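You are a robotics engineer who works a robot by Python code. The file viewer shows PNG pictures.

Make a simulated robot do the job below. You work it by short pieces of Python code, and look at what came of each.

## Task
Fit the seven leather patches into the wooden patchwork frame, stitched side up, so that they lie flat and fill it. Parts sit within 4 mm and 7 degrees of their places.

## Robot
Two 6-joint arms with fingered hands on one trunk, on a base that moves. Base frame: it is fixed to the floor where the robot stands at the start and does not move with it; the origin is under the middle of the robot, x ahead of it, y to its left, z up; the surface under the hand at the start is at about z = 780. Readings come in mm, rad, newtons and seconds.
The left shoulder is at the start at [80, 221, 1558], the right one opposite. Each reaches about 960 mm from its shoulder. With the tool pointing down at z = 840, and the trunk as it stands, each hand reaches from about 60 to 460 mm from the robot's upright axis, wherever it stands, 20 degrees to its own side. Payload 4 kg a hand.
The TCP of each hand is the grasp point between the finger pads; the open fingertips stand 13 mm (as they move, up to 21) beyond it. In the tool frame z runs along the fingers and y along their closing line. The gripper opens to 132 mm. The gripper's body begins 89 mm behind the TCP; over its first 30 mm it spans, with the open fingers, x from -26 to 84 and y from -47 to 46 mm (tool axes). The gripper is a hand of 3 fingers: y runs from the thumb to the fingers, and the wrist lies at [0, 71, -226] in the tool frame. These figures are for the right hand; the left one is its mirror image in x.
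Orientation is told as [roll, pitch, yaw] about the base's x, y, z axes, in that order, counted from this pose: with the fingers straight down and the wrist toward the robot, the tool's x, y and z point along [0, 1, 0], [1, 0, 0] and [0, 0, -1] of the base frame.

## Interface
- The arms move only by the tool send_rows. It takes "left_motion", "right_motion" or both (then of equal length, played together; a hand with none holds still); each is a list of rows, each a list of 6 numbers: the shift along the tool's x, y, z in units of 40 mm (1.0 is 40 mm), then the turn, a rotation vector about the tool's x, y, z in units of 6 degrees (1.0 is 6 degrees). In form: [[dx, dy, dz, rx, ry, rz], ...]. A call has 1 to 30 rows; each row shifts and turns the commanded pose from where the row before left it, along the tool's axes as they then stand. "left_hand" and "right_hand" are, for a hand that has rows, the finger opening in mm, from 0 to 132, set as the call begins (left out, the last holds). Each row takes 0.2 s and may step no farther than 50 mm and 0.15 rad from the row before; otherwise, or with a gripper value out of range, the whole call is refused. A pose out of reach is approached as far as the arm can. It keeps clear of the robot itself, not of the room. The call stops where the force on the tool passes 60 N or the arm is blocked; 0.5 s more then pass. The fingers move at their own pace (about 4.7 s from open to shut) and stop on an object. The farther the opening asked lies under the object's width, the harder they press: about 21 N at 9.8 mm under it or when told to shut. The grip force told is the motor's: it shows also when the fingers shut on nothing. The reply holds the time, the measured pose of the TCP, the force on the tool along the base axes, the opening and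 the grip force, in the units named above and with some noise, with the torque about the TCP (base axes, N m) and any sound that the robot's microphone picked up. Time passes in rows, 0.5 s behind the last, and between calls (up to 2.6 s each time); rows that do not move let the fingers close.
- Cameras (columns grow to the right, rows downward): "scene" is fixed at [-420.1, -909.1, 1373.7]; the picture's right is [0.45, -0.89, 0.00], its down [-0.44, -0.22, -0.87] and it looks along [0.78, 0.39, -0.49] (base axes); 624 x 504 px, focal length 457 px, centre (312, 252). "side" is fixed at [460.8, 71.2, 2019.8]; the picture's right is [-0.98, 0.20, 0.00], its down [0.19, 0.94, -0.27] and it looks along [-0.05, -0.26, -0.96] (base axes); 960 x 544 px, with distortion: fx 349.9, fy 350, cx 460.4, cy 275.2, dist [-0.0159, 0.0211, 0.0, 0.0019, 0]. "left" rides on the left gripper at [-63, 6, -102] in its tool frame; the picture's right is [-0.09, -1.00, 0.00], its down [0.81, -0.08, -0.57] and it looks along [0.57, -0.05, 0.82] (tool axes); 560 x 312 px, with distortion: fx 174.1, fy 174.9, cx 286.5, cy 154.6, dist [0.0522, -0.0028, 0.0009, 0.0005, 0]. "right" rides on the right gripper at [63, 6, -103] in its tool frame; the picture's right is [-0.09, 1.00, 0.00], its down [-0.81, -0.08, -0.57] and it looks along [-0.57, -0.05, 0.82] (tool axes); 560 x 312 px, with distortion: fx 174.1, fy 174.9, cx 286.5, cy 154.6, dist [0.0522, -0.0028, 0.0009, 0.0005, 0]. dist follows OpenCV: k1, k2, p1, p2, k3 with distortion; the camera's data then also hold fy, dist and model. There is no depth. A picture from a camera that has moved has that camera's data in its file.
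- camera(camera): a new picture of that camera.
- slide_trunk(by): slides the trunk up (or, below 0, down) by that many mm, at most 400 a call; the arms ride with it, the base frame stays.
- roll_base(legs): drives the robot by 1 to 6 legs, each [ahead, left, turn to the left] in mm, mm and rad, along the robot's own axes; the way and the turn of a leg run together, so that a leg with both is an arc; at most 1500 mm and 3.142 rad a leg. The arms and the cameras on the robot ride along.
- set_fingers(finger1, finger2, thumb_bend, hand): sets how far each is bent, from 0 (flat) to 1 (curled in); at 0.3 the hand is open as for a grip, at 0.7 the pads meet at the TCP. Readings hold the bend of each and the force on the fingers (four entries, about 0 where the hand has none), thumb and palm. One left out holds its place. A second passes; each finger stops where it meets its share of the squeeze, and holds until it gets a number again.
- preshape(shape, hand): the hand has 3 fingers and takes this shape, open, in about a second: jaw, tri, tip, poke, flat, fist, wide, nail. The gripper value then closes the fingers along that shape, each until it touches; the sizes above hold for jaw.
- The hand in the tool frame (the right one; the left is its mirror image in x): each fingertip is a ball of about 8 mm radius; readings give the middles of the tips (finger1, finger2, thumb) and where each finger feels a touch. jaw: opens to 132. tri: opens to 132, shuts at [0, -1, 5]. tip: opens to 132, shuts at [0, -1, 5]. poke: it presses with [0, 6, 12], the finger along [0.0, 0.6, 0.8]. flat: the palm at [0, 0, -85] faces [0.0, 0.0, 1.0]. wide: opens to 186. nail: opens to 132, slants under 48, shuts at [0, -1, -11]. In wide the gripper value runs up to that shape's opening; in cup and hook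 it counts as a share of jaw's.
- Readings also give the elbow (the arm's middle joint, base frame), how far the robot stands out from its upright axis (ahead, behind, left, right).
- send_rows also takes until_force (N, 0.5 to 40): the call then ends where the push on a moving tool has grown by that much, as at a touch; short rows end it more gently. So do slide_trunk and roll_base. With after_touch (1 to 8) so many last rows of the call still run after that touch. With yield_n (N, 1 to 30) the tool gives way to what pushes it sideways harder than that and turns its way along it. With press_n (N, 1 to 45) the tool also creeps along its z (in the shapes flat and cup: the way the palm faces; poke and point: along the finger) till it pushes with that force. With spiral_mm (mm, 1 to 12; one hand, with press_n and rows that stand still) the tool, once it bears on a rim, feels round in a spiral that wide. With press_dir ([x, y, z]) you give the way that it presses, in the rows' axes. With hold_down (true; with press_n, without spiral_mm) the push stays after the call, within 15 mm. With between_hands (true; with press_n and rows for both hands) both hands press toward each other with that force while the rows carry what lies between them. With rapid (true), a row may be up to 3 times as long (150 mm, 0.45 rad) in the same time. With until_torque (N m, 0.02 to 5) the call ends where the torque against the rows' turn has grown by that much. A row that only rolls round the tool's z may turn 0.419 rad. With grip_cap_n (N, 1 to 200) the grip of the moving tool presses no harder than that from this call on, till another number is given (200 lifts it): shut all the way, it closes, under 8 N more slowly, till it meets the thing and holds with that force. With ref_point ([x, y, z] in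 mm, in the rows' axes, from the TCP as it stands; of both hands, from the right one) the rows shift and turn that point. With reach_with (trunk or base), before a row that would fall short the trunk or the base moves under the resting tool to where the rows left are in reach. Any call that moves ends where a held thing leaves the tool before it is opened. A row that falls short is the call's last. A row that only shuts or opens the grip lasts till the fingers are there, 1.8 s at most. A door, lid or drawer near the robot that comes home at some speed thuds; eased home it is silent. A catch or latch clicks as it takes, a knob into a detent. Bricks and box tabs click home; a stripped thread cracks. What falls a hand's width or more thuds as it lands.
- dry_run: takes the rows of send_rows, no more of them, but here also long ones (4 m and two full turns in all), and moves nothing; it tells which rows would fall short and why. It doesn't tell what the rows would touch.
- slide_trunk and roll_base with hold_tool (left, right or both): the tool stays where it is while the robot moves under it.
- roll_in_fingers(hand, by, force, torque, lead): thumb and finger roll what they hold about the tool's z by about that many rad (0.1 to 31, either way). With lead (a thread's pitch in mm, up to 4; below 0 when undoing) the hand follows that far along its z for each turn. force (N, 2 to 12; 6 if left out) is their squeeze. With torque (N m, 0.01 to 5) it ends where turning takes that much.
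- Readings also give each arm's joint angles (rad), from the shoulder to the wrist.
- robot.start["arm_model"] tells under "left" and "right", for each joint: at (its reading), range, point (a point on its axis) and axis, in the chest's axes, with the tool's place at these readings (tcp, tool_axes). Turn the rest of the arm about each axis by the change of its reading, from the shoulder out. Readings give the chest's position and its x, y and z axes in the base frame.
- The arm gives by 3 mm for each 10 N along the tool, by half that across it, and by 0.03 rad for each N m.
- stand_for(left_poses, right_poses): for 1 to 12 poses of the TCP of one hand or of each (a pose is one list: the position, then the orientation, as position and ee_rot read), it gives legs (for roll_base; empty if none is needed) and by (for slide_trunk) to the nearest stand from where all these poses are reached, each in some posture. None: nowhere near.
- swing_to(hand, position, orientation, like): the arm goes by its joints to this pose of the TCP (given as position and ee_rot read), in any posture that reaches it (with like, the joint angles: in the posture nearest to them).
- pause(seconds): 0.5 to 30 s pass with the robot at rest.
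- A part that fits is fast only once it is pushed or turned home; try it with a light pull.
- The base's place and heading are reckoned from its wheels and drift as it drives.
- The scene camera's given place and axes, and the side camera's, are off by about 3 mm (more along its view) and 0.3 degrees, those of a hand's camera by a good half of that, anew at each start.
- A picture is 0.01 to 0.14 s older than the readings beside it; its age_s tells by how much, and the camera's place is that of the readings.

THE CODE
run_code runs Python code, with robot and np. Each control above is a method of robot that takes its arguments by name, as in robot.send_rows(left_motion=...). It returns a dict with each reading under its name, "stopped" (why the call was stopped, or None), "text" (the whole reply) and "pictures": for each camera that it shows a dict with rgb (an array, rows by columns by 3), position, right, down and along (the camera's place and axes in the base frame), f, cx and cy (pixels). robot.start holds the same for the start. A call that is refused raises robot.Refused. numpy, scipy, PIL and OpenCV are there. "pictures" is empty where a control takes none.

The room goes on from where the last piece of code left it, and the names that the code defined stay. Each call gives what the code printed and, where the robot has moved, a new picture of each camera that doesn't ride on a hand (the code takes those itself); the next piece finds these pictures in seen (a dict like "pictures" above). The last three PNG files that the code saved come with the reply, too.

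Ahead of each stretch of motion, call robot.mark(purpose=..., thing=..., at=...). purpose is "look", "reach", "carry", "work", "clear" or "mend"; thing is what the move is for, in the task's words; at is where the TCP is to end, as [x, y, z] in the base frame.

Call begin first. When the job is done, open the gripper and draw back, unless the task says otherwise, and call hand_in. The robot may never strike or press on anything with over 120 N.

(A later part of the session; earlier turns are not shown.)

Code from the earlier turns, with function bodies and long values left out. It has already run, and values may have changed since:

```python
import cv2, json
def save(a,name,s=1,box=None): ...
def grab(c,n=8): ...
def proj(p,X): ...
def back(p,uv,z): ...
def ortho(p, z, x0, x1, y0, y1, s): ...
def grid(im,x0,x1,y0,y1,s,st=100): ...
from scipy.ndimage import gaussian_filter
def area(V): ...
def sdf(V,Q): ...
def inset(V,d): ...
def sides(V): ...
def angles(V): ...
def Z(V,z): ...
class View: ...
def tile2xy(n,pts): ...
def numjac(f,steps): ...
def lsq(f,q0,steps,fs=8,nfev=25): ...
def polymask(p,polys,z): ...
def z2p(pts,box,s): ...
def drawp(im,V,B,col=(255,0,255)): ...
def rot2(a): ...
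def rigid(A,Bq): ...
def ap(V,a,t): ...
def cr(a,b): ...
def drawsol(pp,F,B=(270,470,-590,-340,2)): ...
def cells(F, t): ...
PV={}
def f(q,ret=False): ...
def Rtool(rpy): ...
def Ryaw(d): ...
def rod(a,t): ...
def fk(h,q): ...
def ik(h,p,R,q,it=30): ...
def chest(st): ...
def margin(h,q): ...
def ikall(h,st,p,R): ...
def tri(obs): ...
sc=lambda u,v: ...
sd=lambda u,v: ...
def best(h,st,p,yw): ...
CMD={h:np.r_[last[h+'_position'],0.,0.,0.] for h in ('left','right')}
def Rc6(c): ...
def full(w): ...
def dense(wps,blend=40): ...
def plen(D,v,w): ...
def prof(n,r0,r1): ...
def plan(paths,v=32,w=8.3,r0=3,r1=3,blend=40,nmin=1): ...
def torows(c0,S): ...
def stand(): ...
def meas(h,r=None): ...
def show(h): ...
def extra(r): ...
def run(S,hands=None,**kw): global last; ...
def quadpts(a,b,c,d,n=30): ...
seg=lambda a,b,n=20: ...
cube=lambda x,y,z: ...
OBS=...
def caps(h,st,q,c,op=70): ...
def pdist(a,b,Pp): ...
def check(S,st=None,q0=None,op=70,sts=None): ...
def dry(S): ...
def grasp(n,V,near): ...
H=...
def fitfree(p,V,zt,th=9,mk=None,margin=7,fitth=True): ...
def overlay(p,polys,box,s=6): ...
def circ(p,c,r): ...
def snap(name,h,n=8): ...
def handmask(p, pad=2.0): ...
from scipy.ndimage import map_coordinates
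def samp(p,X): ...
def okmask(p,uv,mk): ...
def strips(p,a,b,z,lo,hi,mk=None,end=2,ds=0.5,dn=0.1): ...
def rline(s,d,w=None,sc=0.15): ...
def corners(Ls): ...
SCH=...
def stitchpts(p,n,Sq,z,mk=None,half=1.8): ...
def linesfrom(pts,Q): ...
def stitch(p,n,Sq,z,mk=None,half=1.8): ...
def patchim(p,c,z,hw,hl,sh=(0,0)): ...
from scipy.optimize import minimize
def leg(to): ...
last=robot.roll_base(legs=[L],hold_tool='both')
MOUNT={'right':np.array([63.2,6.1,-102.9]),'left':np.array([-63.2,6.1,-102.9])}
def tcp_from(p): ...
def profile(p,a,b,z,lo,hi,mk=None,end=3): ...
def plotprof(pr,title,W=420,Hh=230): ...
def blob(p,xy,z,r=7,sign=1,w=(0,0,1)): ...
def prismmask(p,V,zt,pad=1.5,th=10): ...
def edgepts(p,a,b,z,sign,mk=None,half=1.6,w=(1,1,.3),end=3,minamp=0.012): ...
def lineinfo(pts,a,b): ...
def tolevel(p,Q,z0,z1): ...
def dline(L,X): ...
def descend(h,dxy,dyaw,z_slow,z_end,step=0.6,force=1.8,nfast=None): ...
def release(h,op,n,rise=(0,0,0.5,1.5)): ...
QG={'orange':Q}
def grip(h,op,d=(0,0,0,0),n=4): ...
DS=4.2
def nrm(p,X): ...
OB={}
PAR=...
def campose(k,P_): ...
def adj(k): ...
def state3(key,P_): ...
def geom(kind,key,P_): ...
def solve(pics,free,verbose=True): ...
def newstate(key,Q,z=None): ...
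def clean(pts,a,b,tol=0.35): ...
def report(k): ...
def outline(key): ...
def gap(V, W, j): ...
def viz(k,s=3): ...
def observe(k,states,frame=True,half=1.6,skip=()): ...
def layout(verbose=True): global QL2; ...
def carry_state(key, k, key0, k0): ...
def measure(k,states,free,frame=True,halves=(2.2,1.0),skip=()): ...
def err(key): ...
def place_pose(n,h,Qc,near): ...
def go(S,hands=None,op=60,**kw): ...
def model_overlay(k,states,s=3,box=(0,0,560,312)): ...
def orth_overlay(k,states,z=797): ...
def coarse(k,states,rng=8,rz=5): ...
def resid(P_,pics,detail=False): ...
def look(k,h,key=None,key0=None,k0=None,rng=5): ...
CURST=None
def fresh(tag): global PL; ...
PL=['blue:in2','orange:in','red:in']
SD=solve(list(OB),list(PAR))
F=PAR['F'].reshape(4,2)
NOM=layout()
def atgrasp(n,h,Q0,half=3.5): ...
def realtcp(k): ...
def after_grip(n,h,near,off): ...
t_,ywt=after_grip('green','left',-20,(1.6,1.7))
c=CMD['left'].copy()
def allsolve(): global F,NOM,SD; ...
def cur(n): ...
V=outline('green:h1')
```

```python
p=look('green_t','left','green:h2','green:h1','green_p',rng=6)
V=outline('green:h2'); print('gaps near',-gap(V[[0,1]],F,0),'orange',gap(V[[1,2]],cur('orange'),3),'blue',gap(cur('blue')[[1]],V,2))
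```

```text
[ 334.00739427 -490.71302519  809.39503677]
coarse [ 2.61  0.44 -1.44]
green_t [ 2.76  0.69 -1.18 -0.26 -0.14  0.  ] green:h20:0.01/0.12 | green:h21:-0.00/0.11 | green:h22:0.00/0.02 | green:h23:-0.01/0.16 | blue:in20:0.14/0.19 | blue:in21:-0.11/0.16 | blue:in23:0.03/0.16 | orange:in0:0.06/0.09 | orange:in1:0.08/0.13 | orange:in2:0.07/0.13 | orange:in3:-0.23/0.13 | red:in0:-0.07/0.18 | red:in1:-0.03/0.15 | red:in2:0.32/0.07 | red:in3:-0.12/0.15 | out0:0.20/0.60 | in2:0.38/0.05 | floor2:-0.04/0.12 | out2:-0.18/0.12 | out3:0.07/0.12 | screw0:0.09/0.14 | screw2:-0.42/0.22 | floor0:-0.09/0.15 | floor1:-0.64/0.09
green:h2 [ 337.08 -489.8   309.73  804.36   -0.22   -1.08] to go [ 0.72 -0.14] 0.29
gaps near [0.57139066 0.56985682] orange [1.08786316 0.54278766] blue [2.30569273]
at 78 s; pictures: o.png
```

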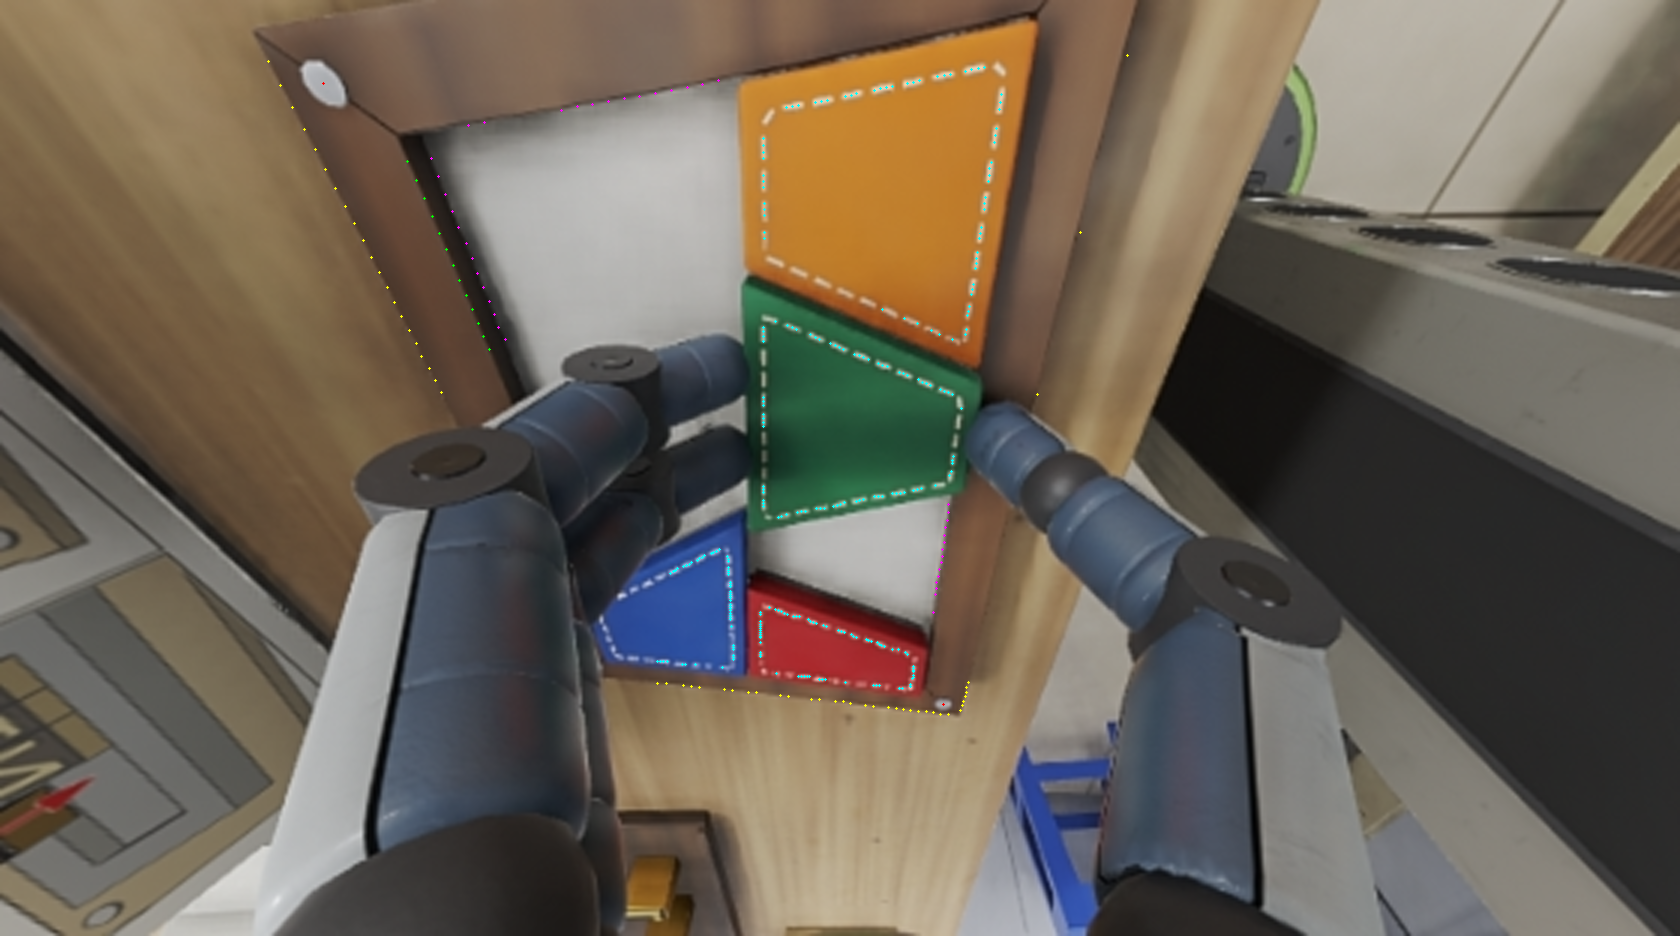

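```python
release('left',70,'green',(0,0.3,1.5,5,12,19,24,26))
```

```text
left t 80.5 stop None cmd [ 335.2 -489.3  833.4  -19.     0.     0. ] meas [ 335.7  -491.9   832.8   -18.68    0.13    0.2 ] F [-0.1, 0.5, -0.5] open 70.0 gf 0.1 [0.0, 0.0, 0.1, 0.0, 0.1, 0.0] tips [[-12.0, 42.6, 4.8], [12.5, 43.3, 4.5], [-0.1, -43.4, 4.3]] q [-0.984, 0.197, 0.0, 1.068, 0.552, -1.707, 0.883]
at 80 s; pictures: scene, side
```

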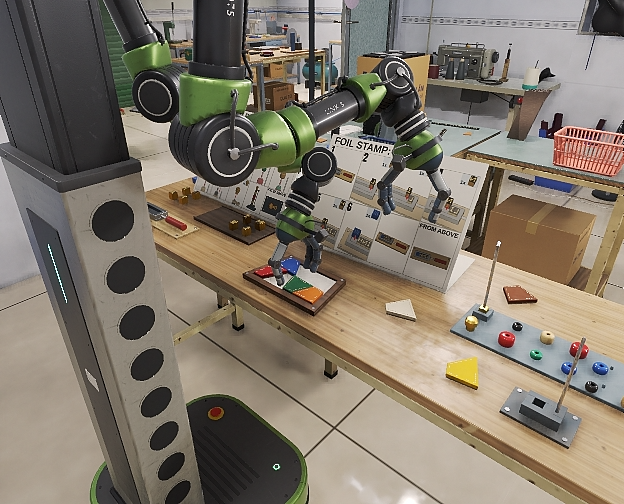

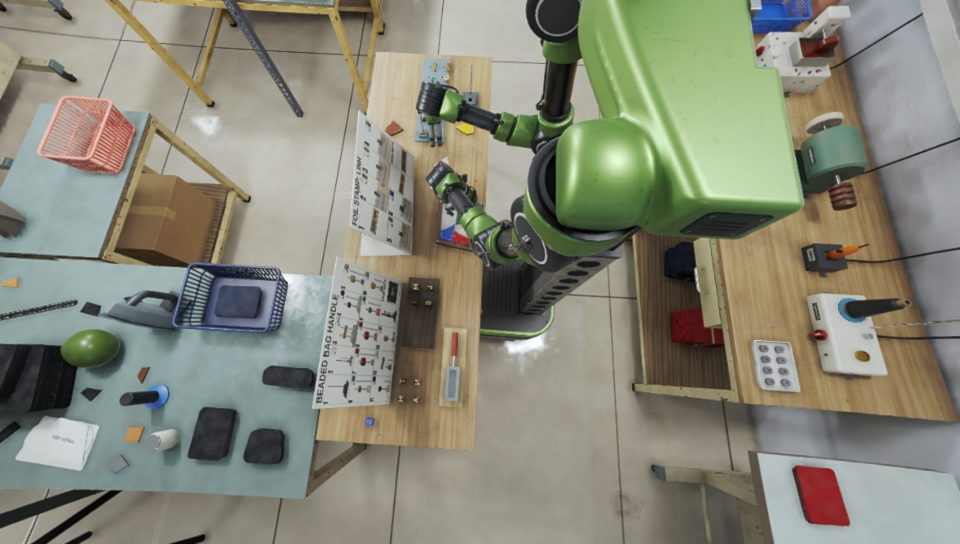

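```python
def placed(n,h,key0,moved=()):
    global PL
    k=n+'_r'; p=snap(k,h); print(tcp_from(p))
    if CURST: p['stand']=CURST
    PAR[n+':in']=PAR[key0][:3].copy(); free=[n+':in']; N=[]
    for s in PL:
        if s.split(':')[0] in moved: s2=s+'x'; PAR[s2]=PAR[s].copy(); free.append(s2); N.append(s2)
        else: N.append(s)
    PL=N+[n+':in']; coarse(k,PL,6,3.75)
    PAR[n+':chk']=np.r_[PAR[n+':in'],PAR['zp'],0,0]
    measure(k,N+[n+':chk'],free[1:]+[n+':chk'],halves=(2.0,1.0)); print('free fit',PAR[n+':chk'].round(2))
    PAR[n+':in']=PAR[n+':chk'][:3].copy()
    measure(k,PL,free,halves=(1.6,1.0)); save(viz(k),'o.png')
placed('green','left','green:h2',['orange']); del OB['green_t']; allsolve()
H['scene5']=grab('scene'); save(H['scene5']['rgb'],'sc.png',10,(230,235,355,325))
```

```text
[ 334.40478771 -490.84595018  832.98847407]
coarse [ 2.18  0.54 -0.02]
green_r [ 2.56  0.26  0.33 -0.13 -0.35  0.17] blue:in20:0.09/0.16 | blue:in21:0.00/0.15 | blue:in22:0.02/0.15 | blue:in23:-0.03/0.16 | orange:inx0:-0.04/0.12 | orange:inx1:-0.02/0.07 | orange:inx2:-0.02/0.05 | orange:inx3:-0.04/0.13 | red:in0:-0.10/0.14 | red:in1:0.00/0.13 | red:in2:-0.01/0.14 | red:in3:0.03/0.21 | green:chk0:-0.01/0.19 | green:chk1:-0.00/0.11 | green:chk2:-0.00/0.06 | green:chk3:0.00/0.18 | out0:0.11/0.21 | in2:0.33/0.05 | floor2:-0.12/0.08 | out2:-0.09/0.05 | out3:0.07/0.09 | screw0:-0.03/0.11 | screw2:0.05/0.03 | floor0:0.02/0.13 | floor1:-0.01/0.14
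free fit [ 336.98 -489.66  310.41  799.1    -0.14   -0.13]
green_r [ 2.63  0.23  0.37 -0.14 -0.39  0.15] blue:in20:0.09/0.16 | blue:in21:-0.01/0.16 | blue:in22:0.02/0.15 | blue:in23:-0.03/0.16 | orange:inx0:-0.02/0.10 | orange:inx1:-0.01/0.07 | orange:inx2:-0.01/0.05 | orange:inx3:-0.03/0.13 | red:in0:-0.09/0.14 | red:in1:-0.01/0.13 | red:in2:-0.01/0.14 | red:in3:0.04/0.21 | green:in0:-0.03/0.18 | green:in1:-0.05/0.10 | green:in2:-0.05/0.09 | green:in3:-0.09/0.18 | out0:0.14/0.21 | in2:0.34/0.05 | floor2:-0.12/0.08 | out2:-0.09/0.05 | out3:0.08/0.10 | screw0:-0.05/0.12 | screw2:0.07/0.03 | floor0:0.03/0.13 | floor1:0.01/0.14
cost 447.0 4898
[191.37 112.75 150.71 113.15] [799.43] [791.64]
layout [0.571 0.451 0.149 0.52  0.681 0.27  0.421 0.821 0.429 0.606 0.21  0.744 0.602 0.759 0.03 ] 0.13184256238986874
blue:in2 [ 412.79 -433.84  -12.33] to go [-0.62  0.76] 0.3
orange:inx [ 323.26 -535.26    3.21] to go [0.57 0.12] -0.19
red:in [ 364.74 -403.33  171.84] to go [-0.75  0.72] 0.38
green:in [ 336.82 -489.72  310.31] to go [ 0.87 -0.12] -0.09
at 80 s; pictures: o.png, sc.png
```

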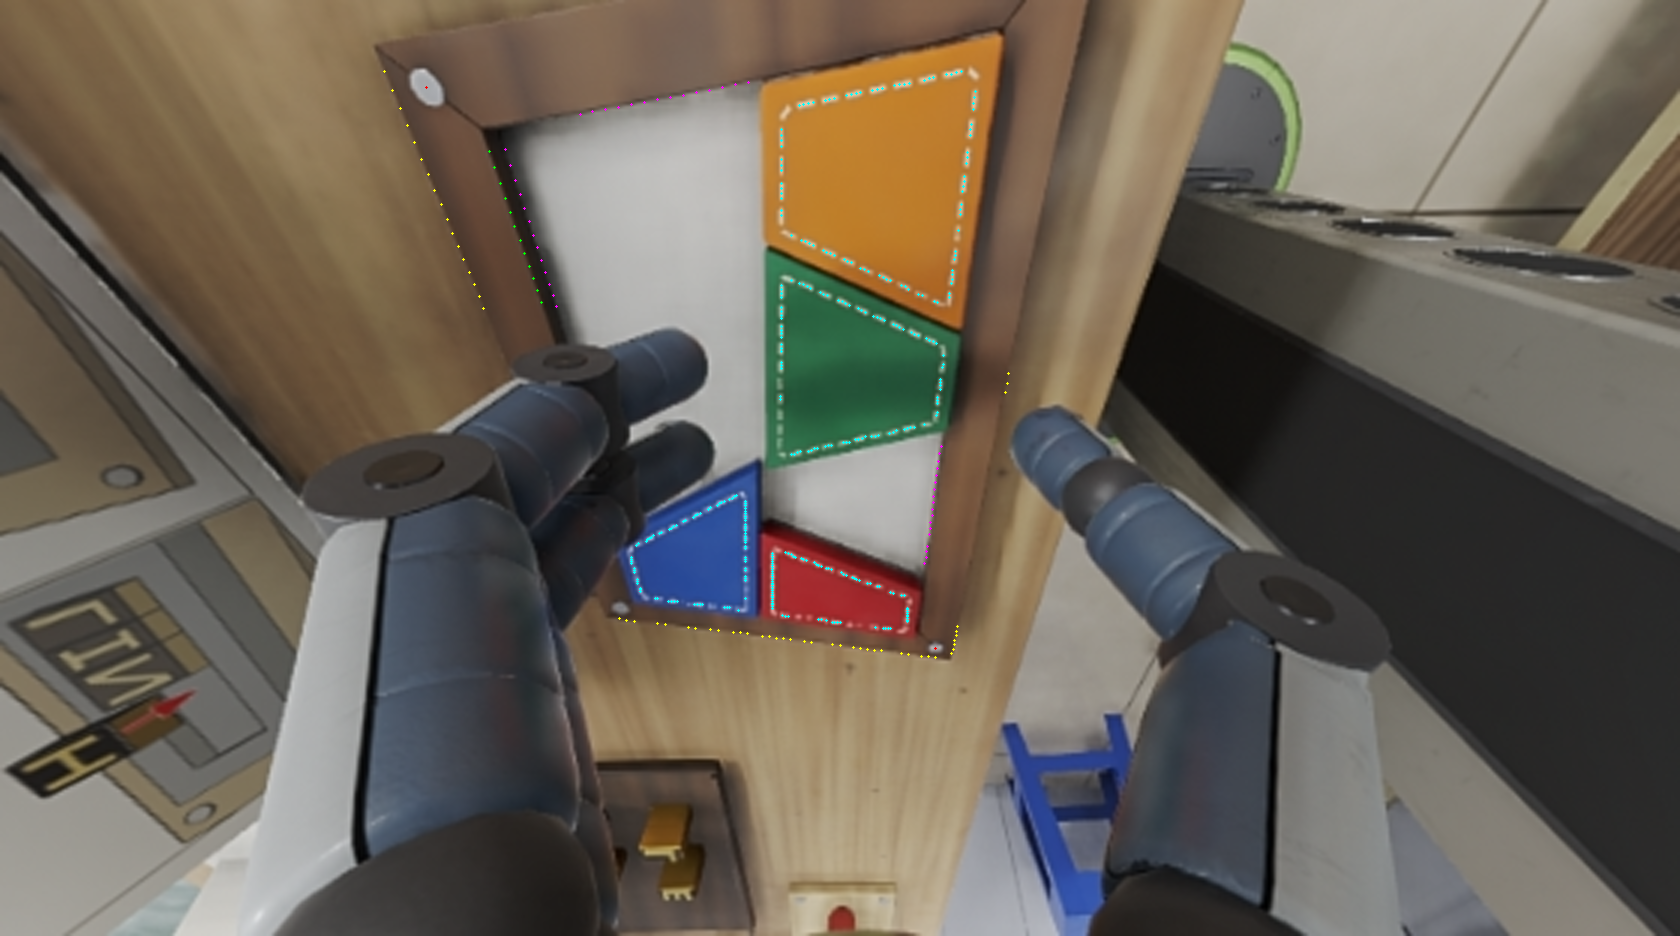

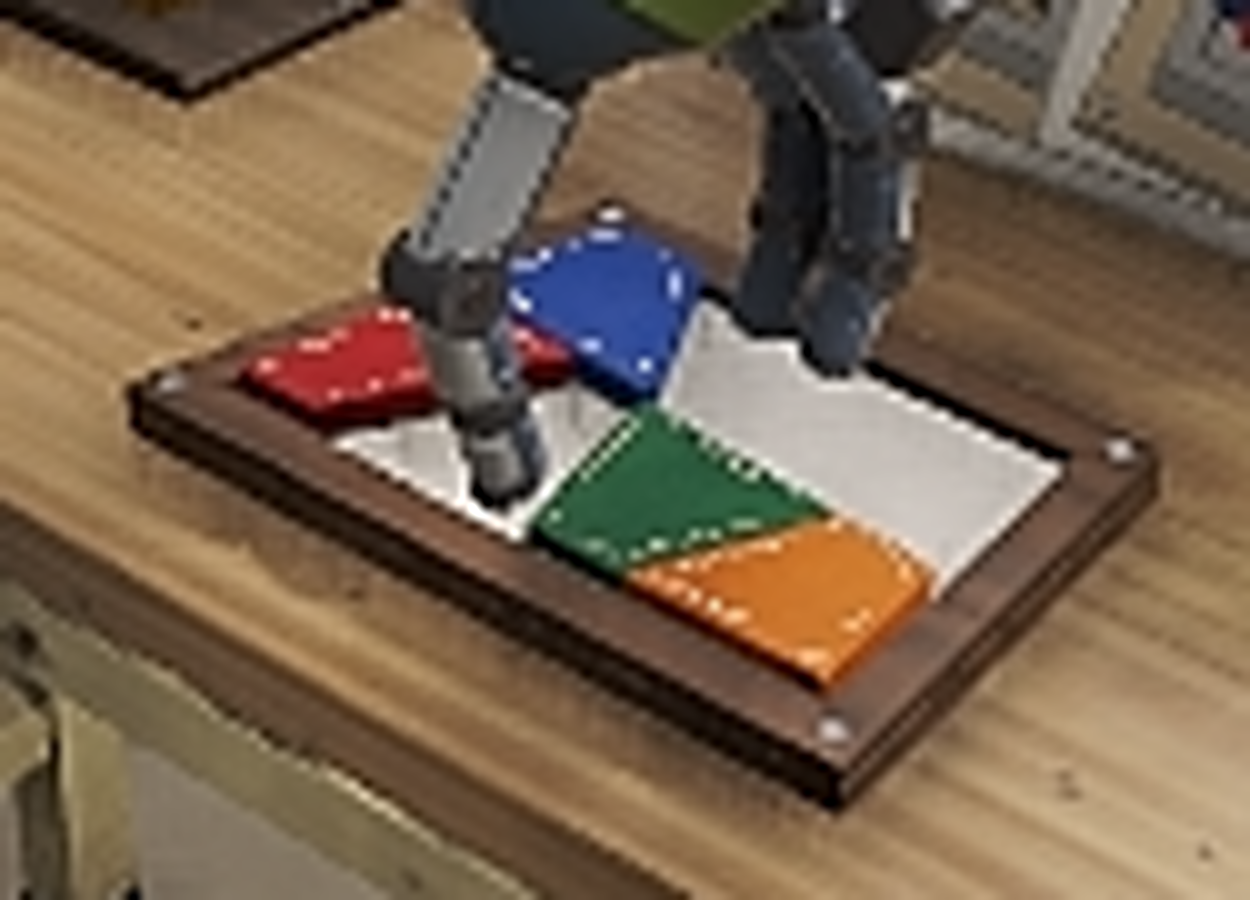

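```python
print(tri([sc(1256,368),sd(475,260),(adj('right_park'),z2p([412,517],(0,0),3))]),tri([sc(1212,562),sd(492,368),(adj('right_park'),z2p([596,350],(0,0),3))]))
print(back(adj('right_park'),z2p([(771,391),(1404,390)],(0,0),3),780).round())
keep={h:CMD[h].copy() for h in CMD}
def ride(c,s0,s1):
    c=c.copy(); c[:2]=rot2(s1[2]-s0[2])@(c[:2]-np.array(s0[:2]))+s1[:2]; c[3]+=np.degrees(s1[2]-s0[2]); return c
SL=plan({'left':[(345,-465,865,-12),(520,-170,900,55),(480,130,905,115)]},v=40); qe=check(SL,op=70); dry(SL)
for stB in [(150,-520,-14),(110,-540,-5),(130,-560,-14),(100,-580,-5)]:
    sB=(stB[0],stB[1],np.radians(stB[2]),0); print('\n',stB)
    CMD['left']=ride(SL['left'][-1],stand(),sB); CMD['right']=ride(keep['right'],stand(),sB); print(CMD); q=qe
    for wp in [[(530,-950,990,50),(540,-944,900,35),(540,-944,796,35)],[(540,-944,900,35),(520,-935,995,35),(400,-800,995,40),(381,-536,850,-15),(381,-536,812,-15)],
               [(370,-560,840,-20),(240,-870,835,-79),(240,-880,796,-79)],[(240,-880,832,-79),(397,-484,845,-15),(397,-484,812,-15)],[(395,-500,840,-20),(367,-724,835,-63),(367,-724,796,-63)],[(367,-724,832,-63),(385,-600,835,40),(350,-442,845,165),(350,-442,812,165)]]:
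        S=plan({'right':wp}); q=check(S,st=sB,q0=q); CMD['right']=S['right'][-1].copy()
    CMD.update({h:v.copy() for h,v in keep.items()})
```

```text
(array([ 423., -880.,  965.]), [np.float64(0.6), np.float64(0.8), np.float64(2.4)]) (array([ 424., -881.,  814.]), [np.float64(0.1), np.float64(0.4), np.float64(0.8)])
[[ 483. -797.  780.]
 [ 558. -378.  780.]]
left rows 23 joint margin (0.07, 4, 16) max dq 0.14 clear {'letters': (47, 'f2', 8)}
arm-arm (95, 'wrist', 'fore', 0)
every row is in reach
left fingertips at the last pose, as now bent (base frame): [[474.0, 172.0, 898.0], [452.0, 162.0, 898.0], [499.0, 88.0, 899.0]]

 (150, -520, -14)
{'left': array([486.02470655, -78.6400374 , 905.        , 116.58445203,   0.        ,   0.        ]), 'right': array([ 419.42368885, -925.80549021, 1005.        ,   86.58445203,    0.        ,    0.        ])}
right rows 14 joint margin (0.09, 4, 6) max dq 0.15 clear {'rod1': (16, 'f1', 1), 'foil': (31, 'wrist', 11)}
arm-arm (321, 'upper', 'upper', 0)
right rows 26 joint margin (-0.33, 4, 15) max dq 0.23 clear {'foil': (31, 'wrist', 0), 'rod1': (10, 'th', 10)}
arm-arm (192, 'upper', 'wrist', 22)
right rows 17 joint margin (0.07, 4, 13) max dq 0.21 clear {'beads': (54, 'f1', 11), 'rod2': (55, 'wrist', 16)}
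arm-arm (205, 'upper', 'wrist', 0)
right rows 19 joint margin (0.06, 4, 2) max dq 0.21 clear {'rod2': (58, 'wrist', 0), 'beads': (52, 'f1', 4)}
arm-arm (165, 'upper', 'wrist', 16)
right rows 13 joint margin (0.3, 4, 2) max dq 0.13 clear {'rod1': (55, 'wrist', 12)}
arm-arm (174, 'upper', 'wrist', 1)
right rows 32 joint margin (-0.02, 4, 13) max dq 0.09 clear {'rod1': (59, 'wrist', 0)}
arm-arm (41, 'upper', 'wrist', 27)

 (110, -540, -5)
{'left': array([372.84377517, -51.50806572, 905.        , 125.58445203,   0.        ,   0.        ]), 'right': array([ 439.58860093, -898.6622006 , 1005.        ,   95.58445203,    0.        ,    0.        ])}
right rows 15 joint margin (0.07, 4, 7) max dq 0.15 clear {'rod1': (23, 'f1', 1), 'foil': (31, 'wrist', 12)}
arm-arm (321, 'upper', 'upper', 0)
right rows 26 joint margin (-0.34, 4, 14) max dq 0.23 clear {'foil': (31, 'wrist', 0), 'rod1': (10, 'th', 10)}
arm-arm (227, 'upper', 'wrist', 22)
right rows 17 joint margin (0.08, 4, 13) max dq 0.21 clear {'beads': (54, 'f1', 11), 'rod2': (55, 'wrist', 16)}
arm-arm (233, 'upper', 'upper', 13)
right rows 19 joint margin (0.08, 4, 2) max dq 0.21 clear {'rod2': (58, 'wrist', 0), 'beads': (52, 'f1', 4)}
arm-arm (206, 'upper', 'wrist', 16)
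right rows 13 joint margin (0.31, 4, 2) max dq 0.13 clear {'rod1': (55, 'wrist', 12)}
arm-arm (214, 'upper', 'wrist', 1)
right rows 32 joint margin (-0.02, 4, 13) max dq 0.1 clear {'rod1': (59, 'wrist', 0)}
arm-arm (56, 'upper', 'wrist', 28)

 (130, -560, -14)
{'left': array([ 466.02470655, -118.6400374 ,  905.        ,  116.58445203,    0.        ,    0.        ]), 'right': array([ 399.42368885, -965.80549021, 1005.        ,   86.58445203,    0.        ,    0.        ])}
right rows 14 joint margin (0.03, 4, 6) max dq 0.16 clear {'rod1': (34, 'f1', 2), 'foil': (31, 'wrist', 11)}
arm-arm (322, 'upper', 'upper', 0)
right rows 26 joint margin (-0.37, 4, 14) max dq 0.23 clear {'foil': (31, 'wrist', 0), 'rod1': (10, 'th', 10)}
arm-arm (172, 'upper', 'wrist', 22)
right rows 17 joint margin (0.13, 4, 13) max dq 0.21 clear {'beads': (54, 'f1', 11), 'rod2': (55, 'wrist', 16)}
arm-arm (185, 'upper', 'wrist', 1)
right rows 19 joint margin (0.12, 4, 2) max dq 0.21 clear {'rod2': (58, 'wrist', 0), 'beads': (52, 'f1', 4)}
arm-arm (152, 'upper', 'wrist', 16)
right rows 13 joint margin (0.34, 4, 2) max dq 0.12 clear {'rod1': (55, 'wrist', 12)}
arm-arm (160, 'upper', 'wrist', 1)
right rows 32 joint margin (-0.01, 4, 13) max dq 0.1 clear {'rod1': (59, 'wrist', 0)}
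arm-arm (17, 'upper', 'wrist', 27)

 (100, -580, -5)
{'left': array([362.84377517, -91.50806572, 905.        , 125.58445203,   0.        ,   0.        ]), 'right': array([ 429.58860093, -938.6622006 , 1005.        ,   95.58445203,    0.        ,    0.        ])}
right rows 15 joint margin (0.01, 4, 7) max dq 0.15 clear {'rod1': (21, 'f1', 1), 'foil': (31, 'wrist', 12)}
arm-arm (321, 'upper', 'upper', 0)
right rows 26 joint margin (-0.38, 4, 14) max dq 0.23 clear {'foil': (31, 'wrist', 0), 'rod1': (10, 'th', 10)}
arm-arm (207, 'upper', 'wrist', 22)
right rows 17 joint margin (0.15, 4, 13) max dq 0.22 clear {'beads': (54, 'f1', 11), 'rod2': (55, 'wrist', 16)}
arm-arm (217, 'upper', 'wrist', 1)
right rows 19 joint margin (0.14, 4, 2) max dq 0.22 clear {'rod2': (58, 'wrist', 0), 'beads': (52, 'f1', 4)}
arm-arm (192, 'upper', 'wrist', 15)
right rows 13 joint margin (0.36, 4, 2) max dq 0.12 clear {'rod1': (55, 'wrist', 12)}
arm-arm (200, 'upper', 'wrist', 1)
right rows 32 joint margin (-0.01, 4, 14) max dq 0.1 clear {'rod1': (59, 'wrist', 0)}
arm-arm (39, 'upper', 'wrist', 28)
at 80 s; pictures: scene, side
```

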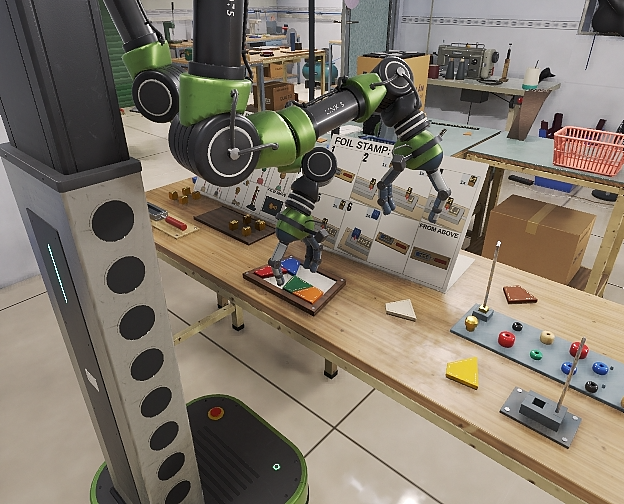

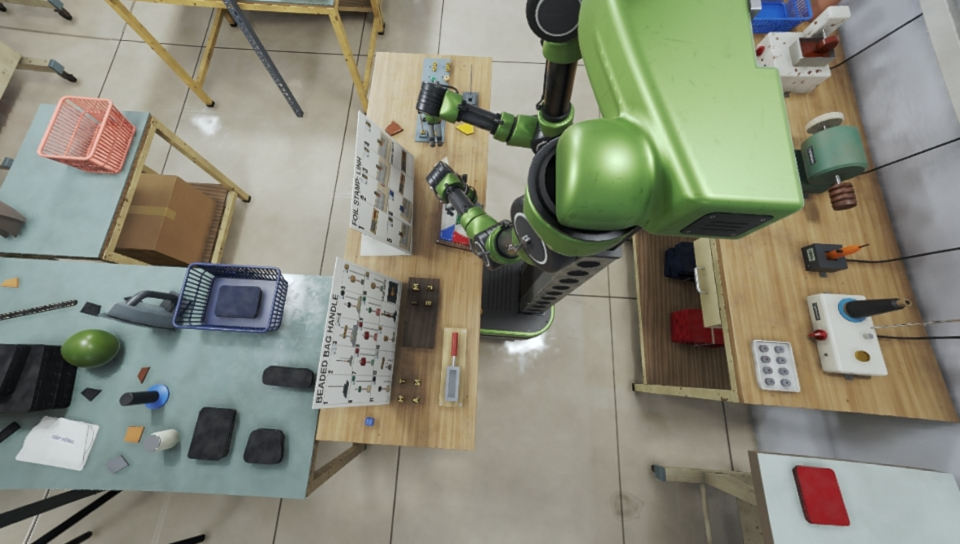

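```python
sB=(110,-540,np.radians(-5),0)
SL=plan({'left':[(345,-465,860,-19),(470,-180,870,-19,0,-12),(480,110,885,-25)]},v=40)
qe=check(SL,op=70)
ss=np.linspace(stand(),sB,12)
check({'left':np.array([ride(SL['left'][-1],stand(),s_) for s_ in ss]),'right':np.array([ride(CMD['right'],stand(),s_) for s_ in ss])},q0=qe,sts=ss)
robot.mark(purpose='clear',thing='green leather patch',at=[480.,110.,885.])
r=go(SL,op=70)
if r and not r['stopped']:
    robot.mark(purpose='reach',thing='brown leather patch',at=[540.,-944.,796.])
    s0=stand(); last=robot.roll_base(legs=[leg(sB)]); print(last['stopped'],last['robot x, y, heading'],extra(last))
    for h in CMD: CMD[h]=ride(CMD[h],s0,stand()); show(h)
```

```text
left rows 19 joint margin (0.06, 4, 6) max dq 0.2 clear {'letters': (35, 'f1', 8), 'holder': (46, 'th', 12)}
arm-arm (94, 'wrist', 'fore', 0)
left rows 12 joint margin (0.18, 4, 0) max dq 0.0 clear {'holder': (49, 'f1', 2)}
right rows 12 joint margin (0.47, 2, 0) max dq 0.0 clear {'rod1': (17, 'th', 7)}
arm-arm (310, 'upper', 'upper', 11)
left rows 19 joint margin (0.06, 4, 6) max dq 0.2 clear {'letters': (35, 'f1', 8), 'holder': (46, 'th', 12)}
arm-arm (94, 'wrist', 'fore', 0)
left t 85.5 stop None cmd [480. 110. 885. -25.   0.   0.] meas [481.2  107.9  884.7  -24.92  -0.     0.13] F [-0.9, 0.2, 0.8] open 70.0 gf 0.0 [0.0, 0.0, 0.1, 0.0, 0.0, 0.0] tips [[-12.0, 42.6, 4.8], [12.5, 43.3, 4.5], [-0.1, -43.4, 4.3]] q [0.873, -0.117, 0.0, 1.593, -0.609, -1.829, -1.089]
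None [115.2, -540.7, -0.081] []
left t 87.1 stop None cmd [378.8 -70.2 885.  -14.1   0.    0. ] meas [377.4  -77.2  886.8  -14.27   0.15   0.14] F [0.2, -1.1, -1.0] open 70.0 gf 0.0 [0.0, 0.1, 0.1, 0.1, 0.0, 0.0] tips [[-12.0, 42.6, 4.8], [12.5, 43.3, 4.5], [-0.1, -43.4, 4.3]] q [0.876, -0.115, 0.0, 1.59, -0.607, -1.826, -1.089]
right t 87.1 stop None cmd [ 447.  -897.3 1005.    95.9    0.     0. ] meas [ 444.8  -906.   1005.2    96.09    0.2     0.25] F [-0.4, -0.7, -0.3] open 70.9 gf 0.0 [0.0, 0.0, 0.1, 0.0, 0.0, 0.0] tips [[12.0, 44.0, 4.8], [-11.9, 43.6, 4.7], [-0.2, -45.4, 3.6]] q [0.157, -0.293, 0.0, 2.103, -0.651, -1.541, -1.991]
at 87 s; pictures: scene, side
```

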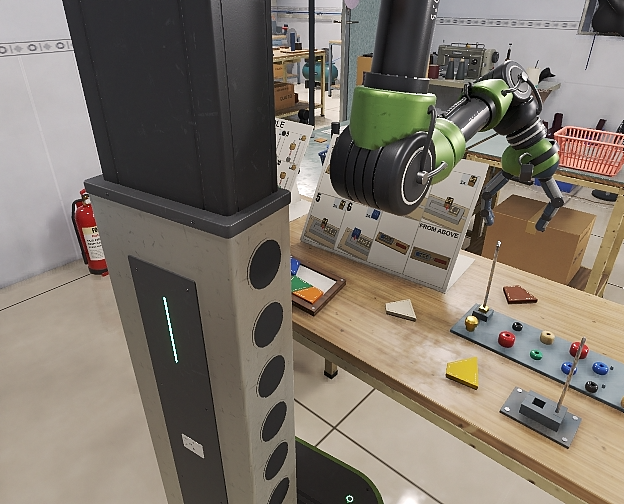

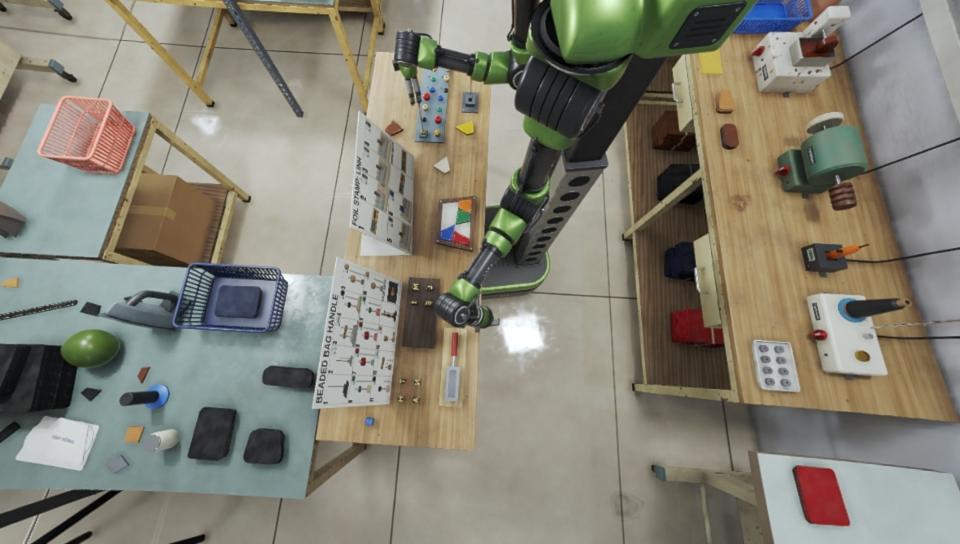

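```python
CURST='B'; PAR['st_B']=np.zeros(6)
p=snap('right_B','right'); p['stand']='B'; PAR['cam_right_B']=np.zeros(6); print(tcp_from(p))
for h in CMD:
    m_=meas(h); CMD[h][:2]=m_[:2]; CMD[h][3]=m_[3]
CMD['right'][:2]=(CMD['right'][:2]+tcp_from(p)[:2])/2
pa=adj('right_B'); save(p['rgb'],'r.png',3); zt=PAR['zt'][0]
QT={}
for n in ('brown','cream'):
    a,t=rigid(NOM[n],PV[n]); Q0=ap(inset(NOM[n],DS),a,t); newstate(n+':tab',Q0); coarse('right_B',[n+':tab'],12,0); d=PAR['cam_right_B'][:2].copy(); PAR['cam_right_B'][:]=0
    Q,rm=stitch(pa,n,Q0-d,zt,handmask(pa,.7),half=3); QT[n]=Q; print(n,Q.round(1).tolist(),(Q-Q0).mean(0).round(1),sides(Q).round(1),sides(Q0).round(1),angles(Q).round(1),angles(Q0).round(1),rm); del PAR['shape_'+n],PAR[n+':tab']
Q,rm=stitch(adj('right_park'),'cream',QT['cream'],zt,half=3.5); print('cream at A',Q.round(1).tolist(),sides(Q).round(1),rm); QT['creamA']=Q
B=(330,660,-1050,-680,3.5); o=ortho(pa,zt,*B); drawp(o,QT['brown'],B); drawp(o,QT['cream'],B); save(grid(o,*B,20),'o.png')
```

```text
[ 444.93701099 -905.59952347 1004.02444915]
coarse [  5.7   -1.22 -25.51]
brown [[501.8, -927.7], [532.9, -978.0], [553.4, -921.6], [539.1, -914.8]] [-9.6  5.1] [59.1 60.  15.9 39.5] [54.6 50.9 30.7 48.1] [ 77.4  51.8  95.5 135.3] [ 76.8  75.2 100.4 107.6] [0.09, 0.27, 0.1, 0.24]
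coarse [ -7.16  14.36 -23.35]
cream [[358.9, -770.8], [406.3, -745.9], [381.0, -703.9], [357.1, -716.2]] [  6.5 -12.4] [53.5 49.1 26.8 54.6] [56.3 49.6 19.  54.8] [ 64.2  86.5  94.  115.3] [ 64.   74.3 110.2 111.5] [0.15, 0.22, 0.3, 0.16]
cream at A [[355.3, -771.3], [409.5, -743.7], [380.4, -703.8], [353.9, -726.8]] [60.9 49.5 35.1 44.5] [0.21, 0.11, 0.1, 0.15]
at 87 s; pictures: r.png, o.png
```

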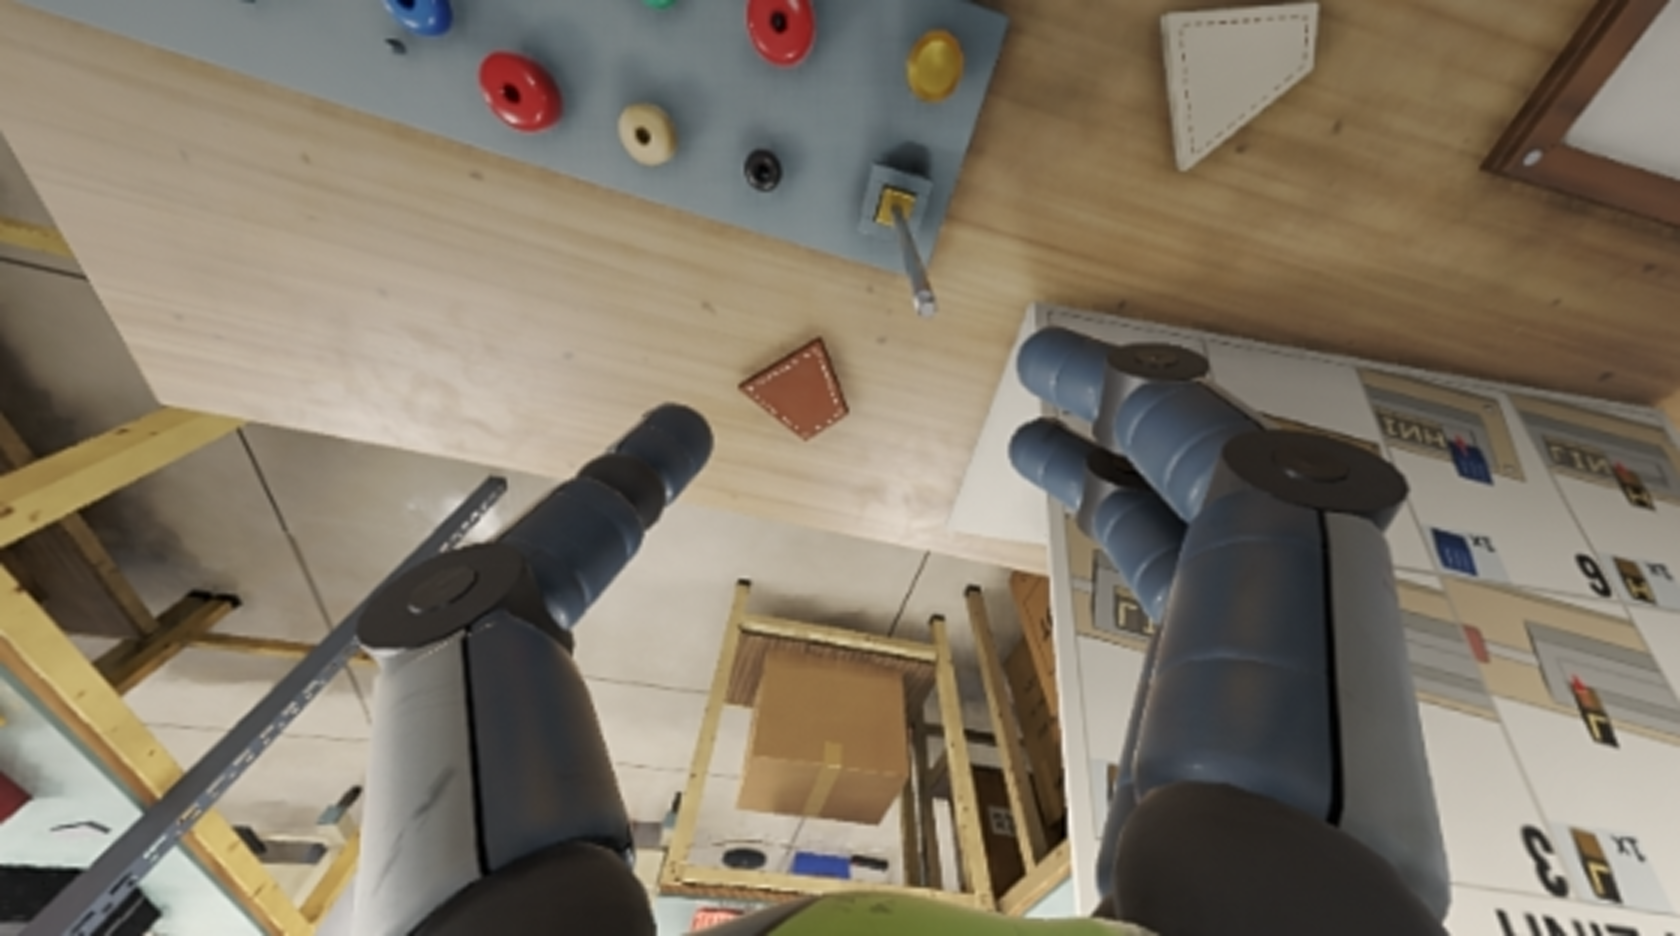

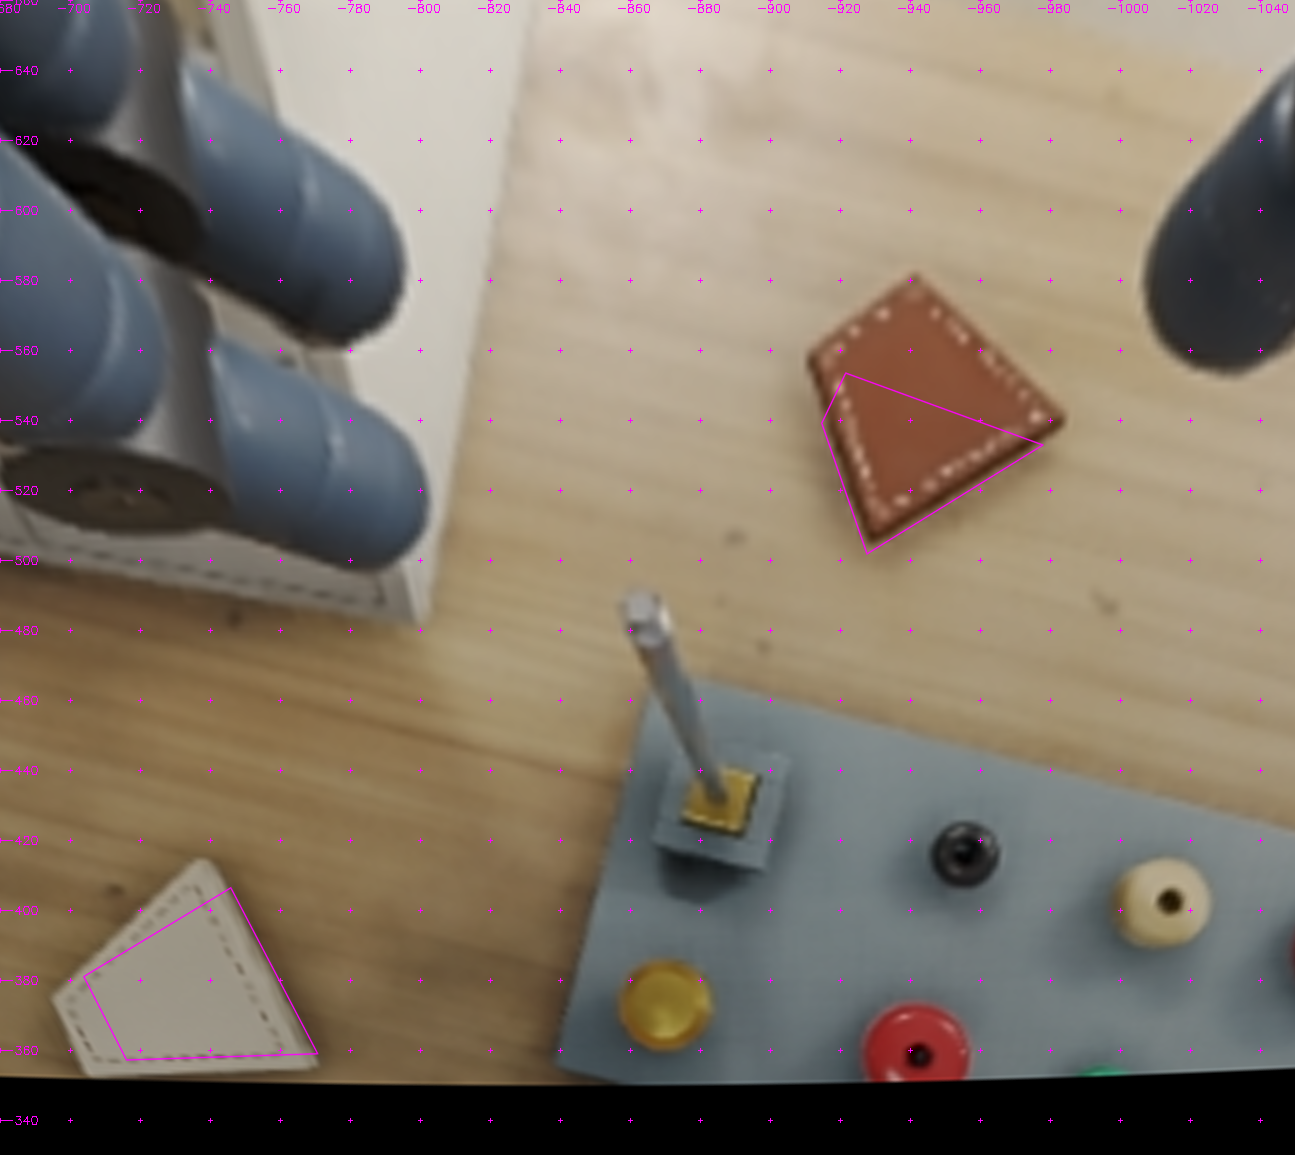

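```python
def coarse(k,states,rng=8,rz=5):
    PAR['cam_'+k]=np.zeros(6); p=adj(k); mk=handmask(p); pts=[]; maps={}
    for s in states:
        n=s.split(':')[0]; g_=p['f32']@np.array(SCH[n],float); maps[n]=gaussian_filter(np.clip(g_-cv2.morphologyEx(g_,cv2.MORPH_OPEN,np.ones((5,5))),0,60),0.7)*mk
        X=state3(s,PAR); pts.append((n,np.vstack([seg(X[i],X[(i+1)%4],25) for i in range(4)])))
    def score(d):
        d=np.r_[d[:2],np.clip(d[2],-rz*1.3,rz*1.3)]; return sum(map_coordinates(maps[n],proj(p,X-d).T[::-1],order=1,cval=0).sum() for n,X in pts)
    D=np.array([(x,y,z) for x in np.arange(-rng,rng+.1,1) for y in np.arange(-rng,rng+.1,1) for z in np.arange(-rz,rz+.1,1.25)])
    sc_=np.array([score(d) for d in D]); r=minimize(lambda d:-score(d),D[sc_.argmax()],method='Nelder-Mead',options=dict(initial_simplex=D[sc_.argmax()]+np.vstack([np.zeros(3),np.eye(3)*.5])))
    PAR['cam_'+k][:3]=np.r_[r.x[:2],np.clip(r.x[2],-rz*1.3,rz*1.3)]; print('coarse',PAR['cam_'+k][:3].round(2))
for n,k in (('brown','right_B'),('cream','right_B'),('cream','right_park')):
    pa=adj(k); sv=PAR['cam_'+k].copy()
    a,t=rigid(NOM[n],PV[n]); Q0=ap(inset(NOM[n],DS),a,t)+((5,-1) if k=='right_B' else (-1,-2))
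    Q,rm=stitch(pa,n,Q0,zt,handmask(pa,.7),half=3); QT[n,k]=Q; print(n,k,Q.round(1).tolist(),Q.mean(0).round(1),(Q-Q0).mean(0).round(1),sides(Q).round(1),sides(Q0).round(1),angles(Q).round(1),angles(Q0).round(1),rm)
pa=adj('right_B'); B=(330,660,-1050,-680,3.5); o=ortho(pa,zt,*B); drawp(o,QT['brown','right_B'],B); drawp(o,QT['cream','right_B'],B); save(grid(o,*B,20),'o.png')
print('screw FR at B',blob(pa,back(pa,z2p([(1533,157)],(0,0),3),794.7)[0,:2],794.7,6),geom('screw',None,PAR)[2])
for o_ in OBS: OBS[o_]=OBS[o_]+[5,-2,0]
g,yw,w,m=grasp('brown',inset(QT['brown','right_B'],-DS),35); print(g,yw,w,m)
S=plan({'right':[(g[0]-5,g[1]-14,990,58),(g[0],g[1]-2,880,yw),(g[0],g[1],797,yw)]},v=28,r0=2,r1=6); check(S,op=73); dry(S)
```

```text
brown right_B [[512.9, -930.6], [542.2, -978.0], [577.0, -941.1], [558.7, -917.1]] [ 547.7 -941.7] [ 1.3 -0.1] [55.6 50.7 30.2 47.8] [54.6 50.9 30.7 48.1] [ 74.7  75.1  99.3 110.9] [ 76.8  75.2 100.4 107.6] [0.28, 0.21, 0.08, 0.22]
cream right_B [[358.8, -761.4], [412.9, -732.6], [377.4, -695.8], [356.7, -707.8]] [ 376.4 -724.4] [ 2.1 -1.6] [61.3 51.2 23.9 53.6] [56.3 49.6 19.  54.8] [ 64.2  74.  103.6 118.1] [ 64.   74.3 110.2 111.5] [0.19, 0.11, 0.06, 0.15]
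cream right_park [[354.9, -759.1], [404.6, -732.9], [370.7, -697.2], [353.0, -704.3]] [ 370.8 -723.4] [2.5 0.4] [56.1 49.2 19.1 54.8] [56.3 49.6 19.  54.8] [ 64.3  74.3 111.5 109.9] [ 64.   74.3 110.2 111.5] [0.19, 0.1, 0.04, 0.2]
screw FR at B [ 412.02155675 -575.25754794] [ 409.80857042 -572.49048914  794.70887517]
[ 548.90067546 -943.64650174] 37.32784664678104 56.20039380565441 6
right rows 16 joint margin (0.16, 4, 6) max dq 0.14 clear {'rod1': (21, 'f1', 0), 'foil': (26, 'wrist', 13)}
arm-arm (304, 'upper', 'upper', 0)
every row is in reach
right fingertips at the last pose, as now bent (base frame): [[575.0, -903.0, 793.0], [590.0, -922.0, 793.0], [512.0, -966.0, 794.0]]
at 87 s; pictures: scene, side, o.png
```

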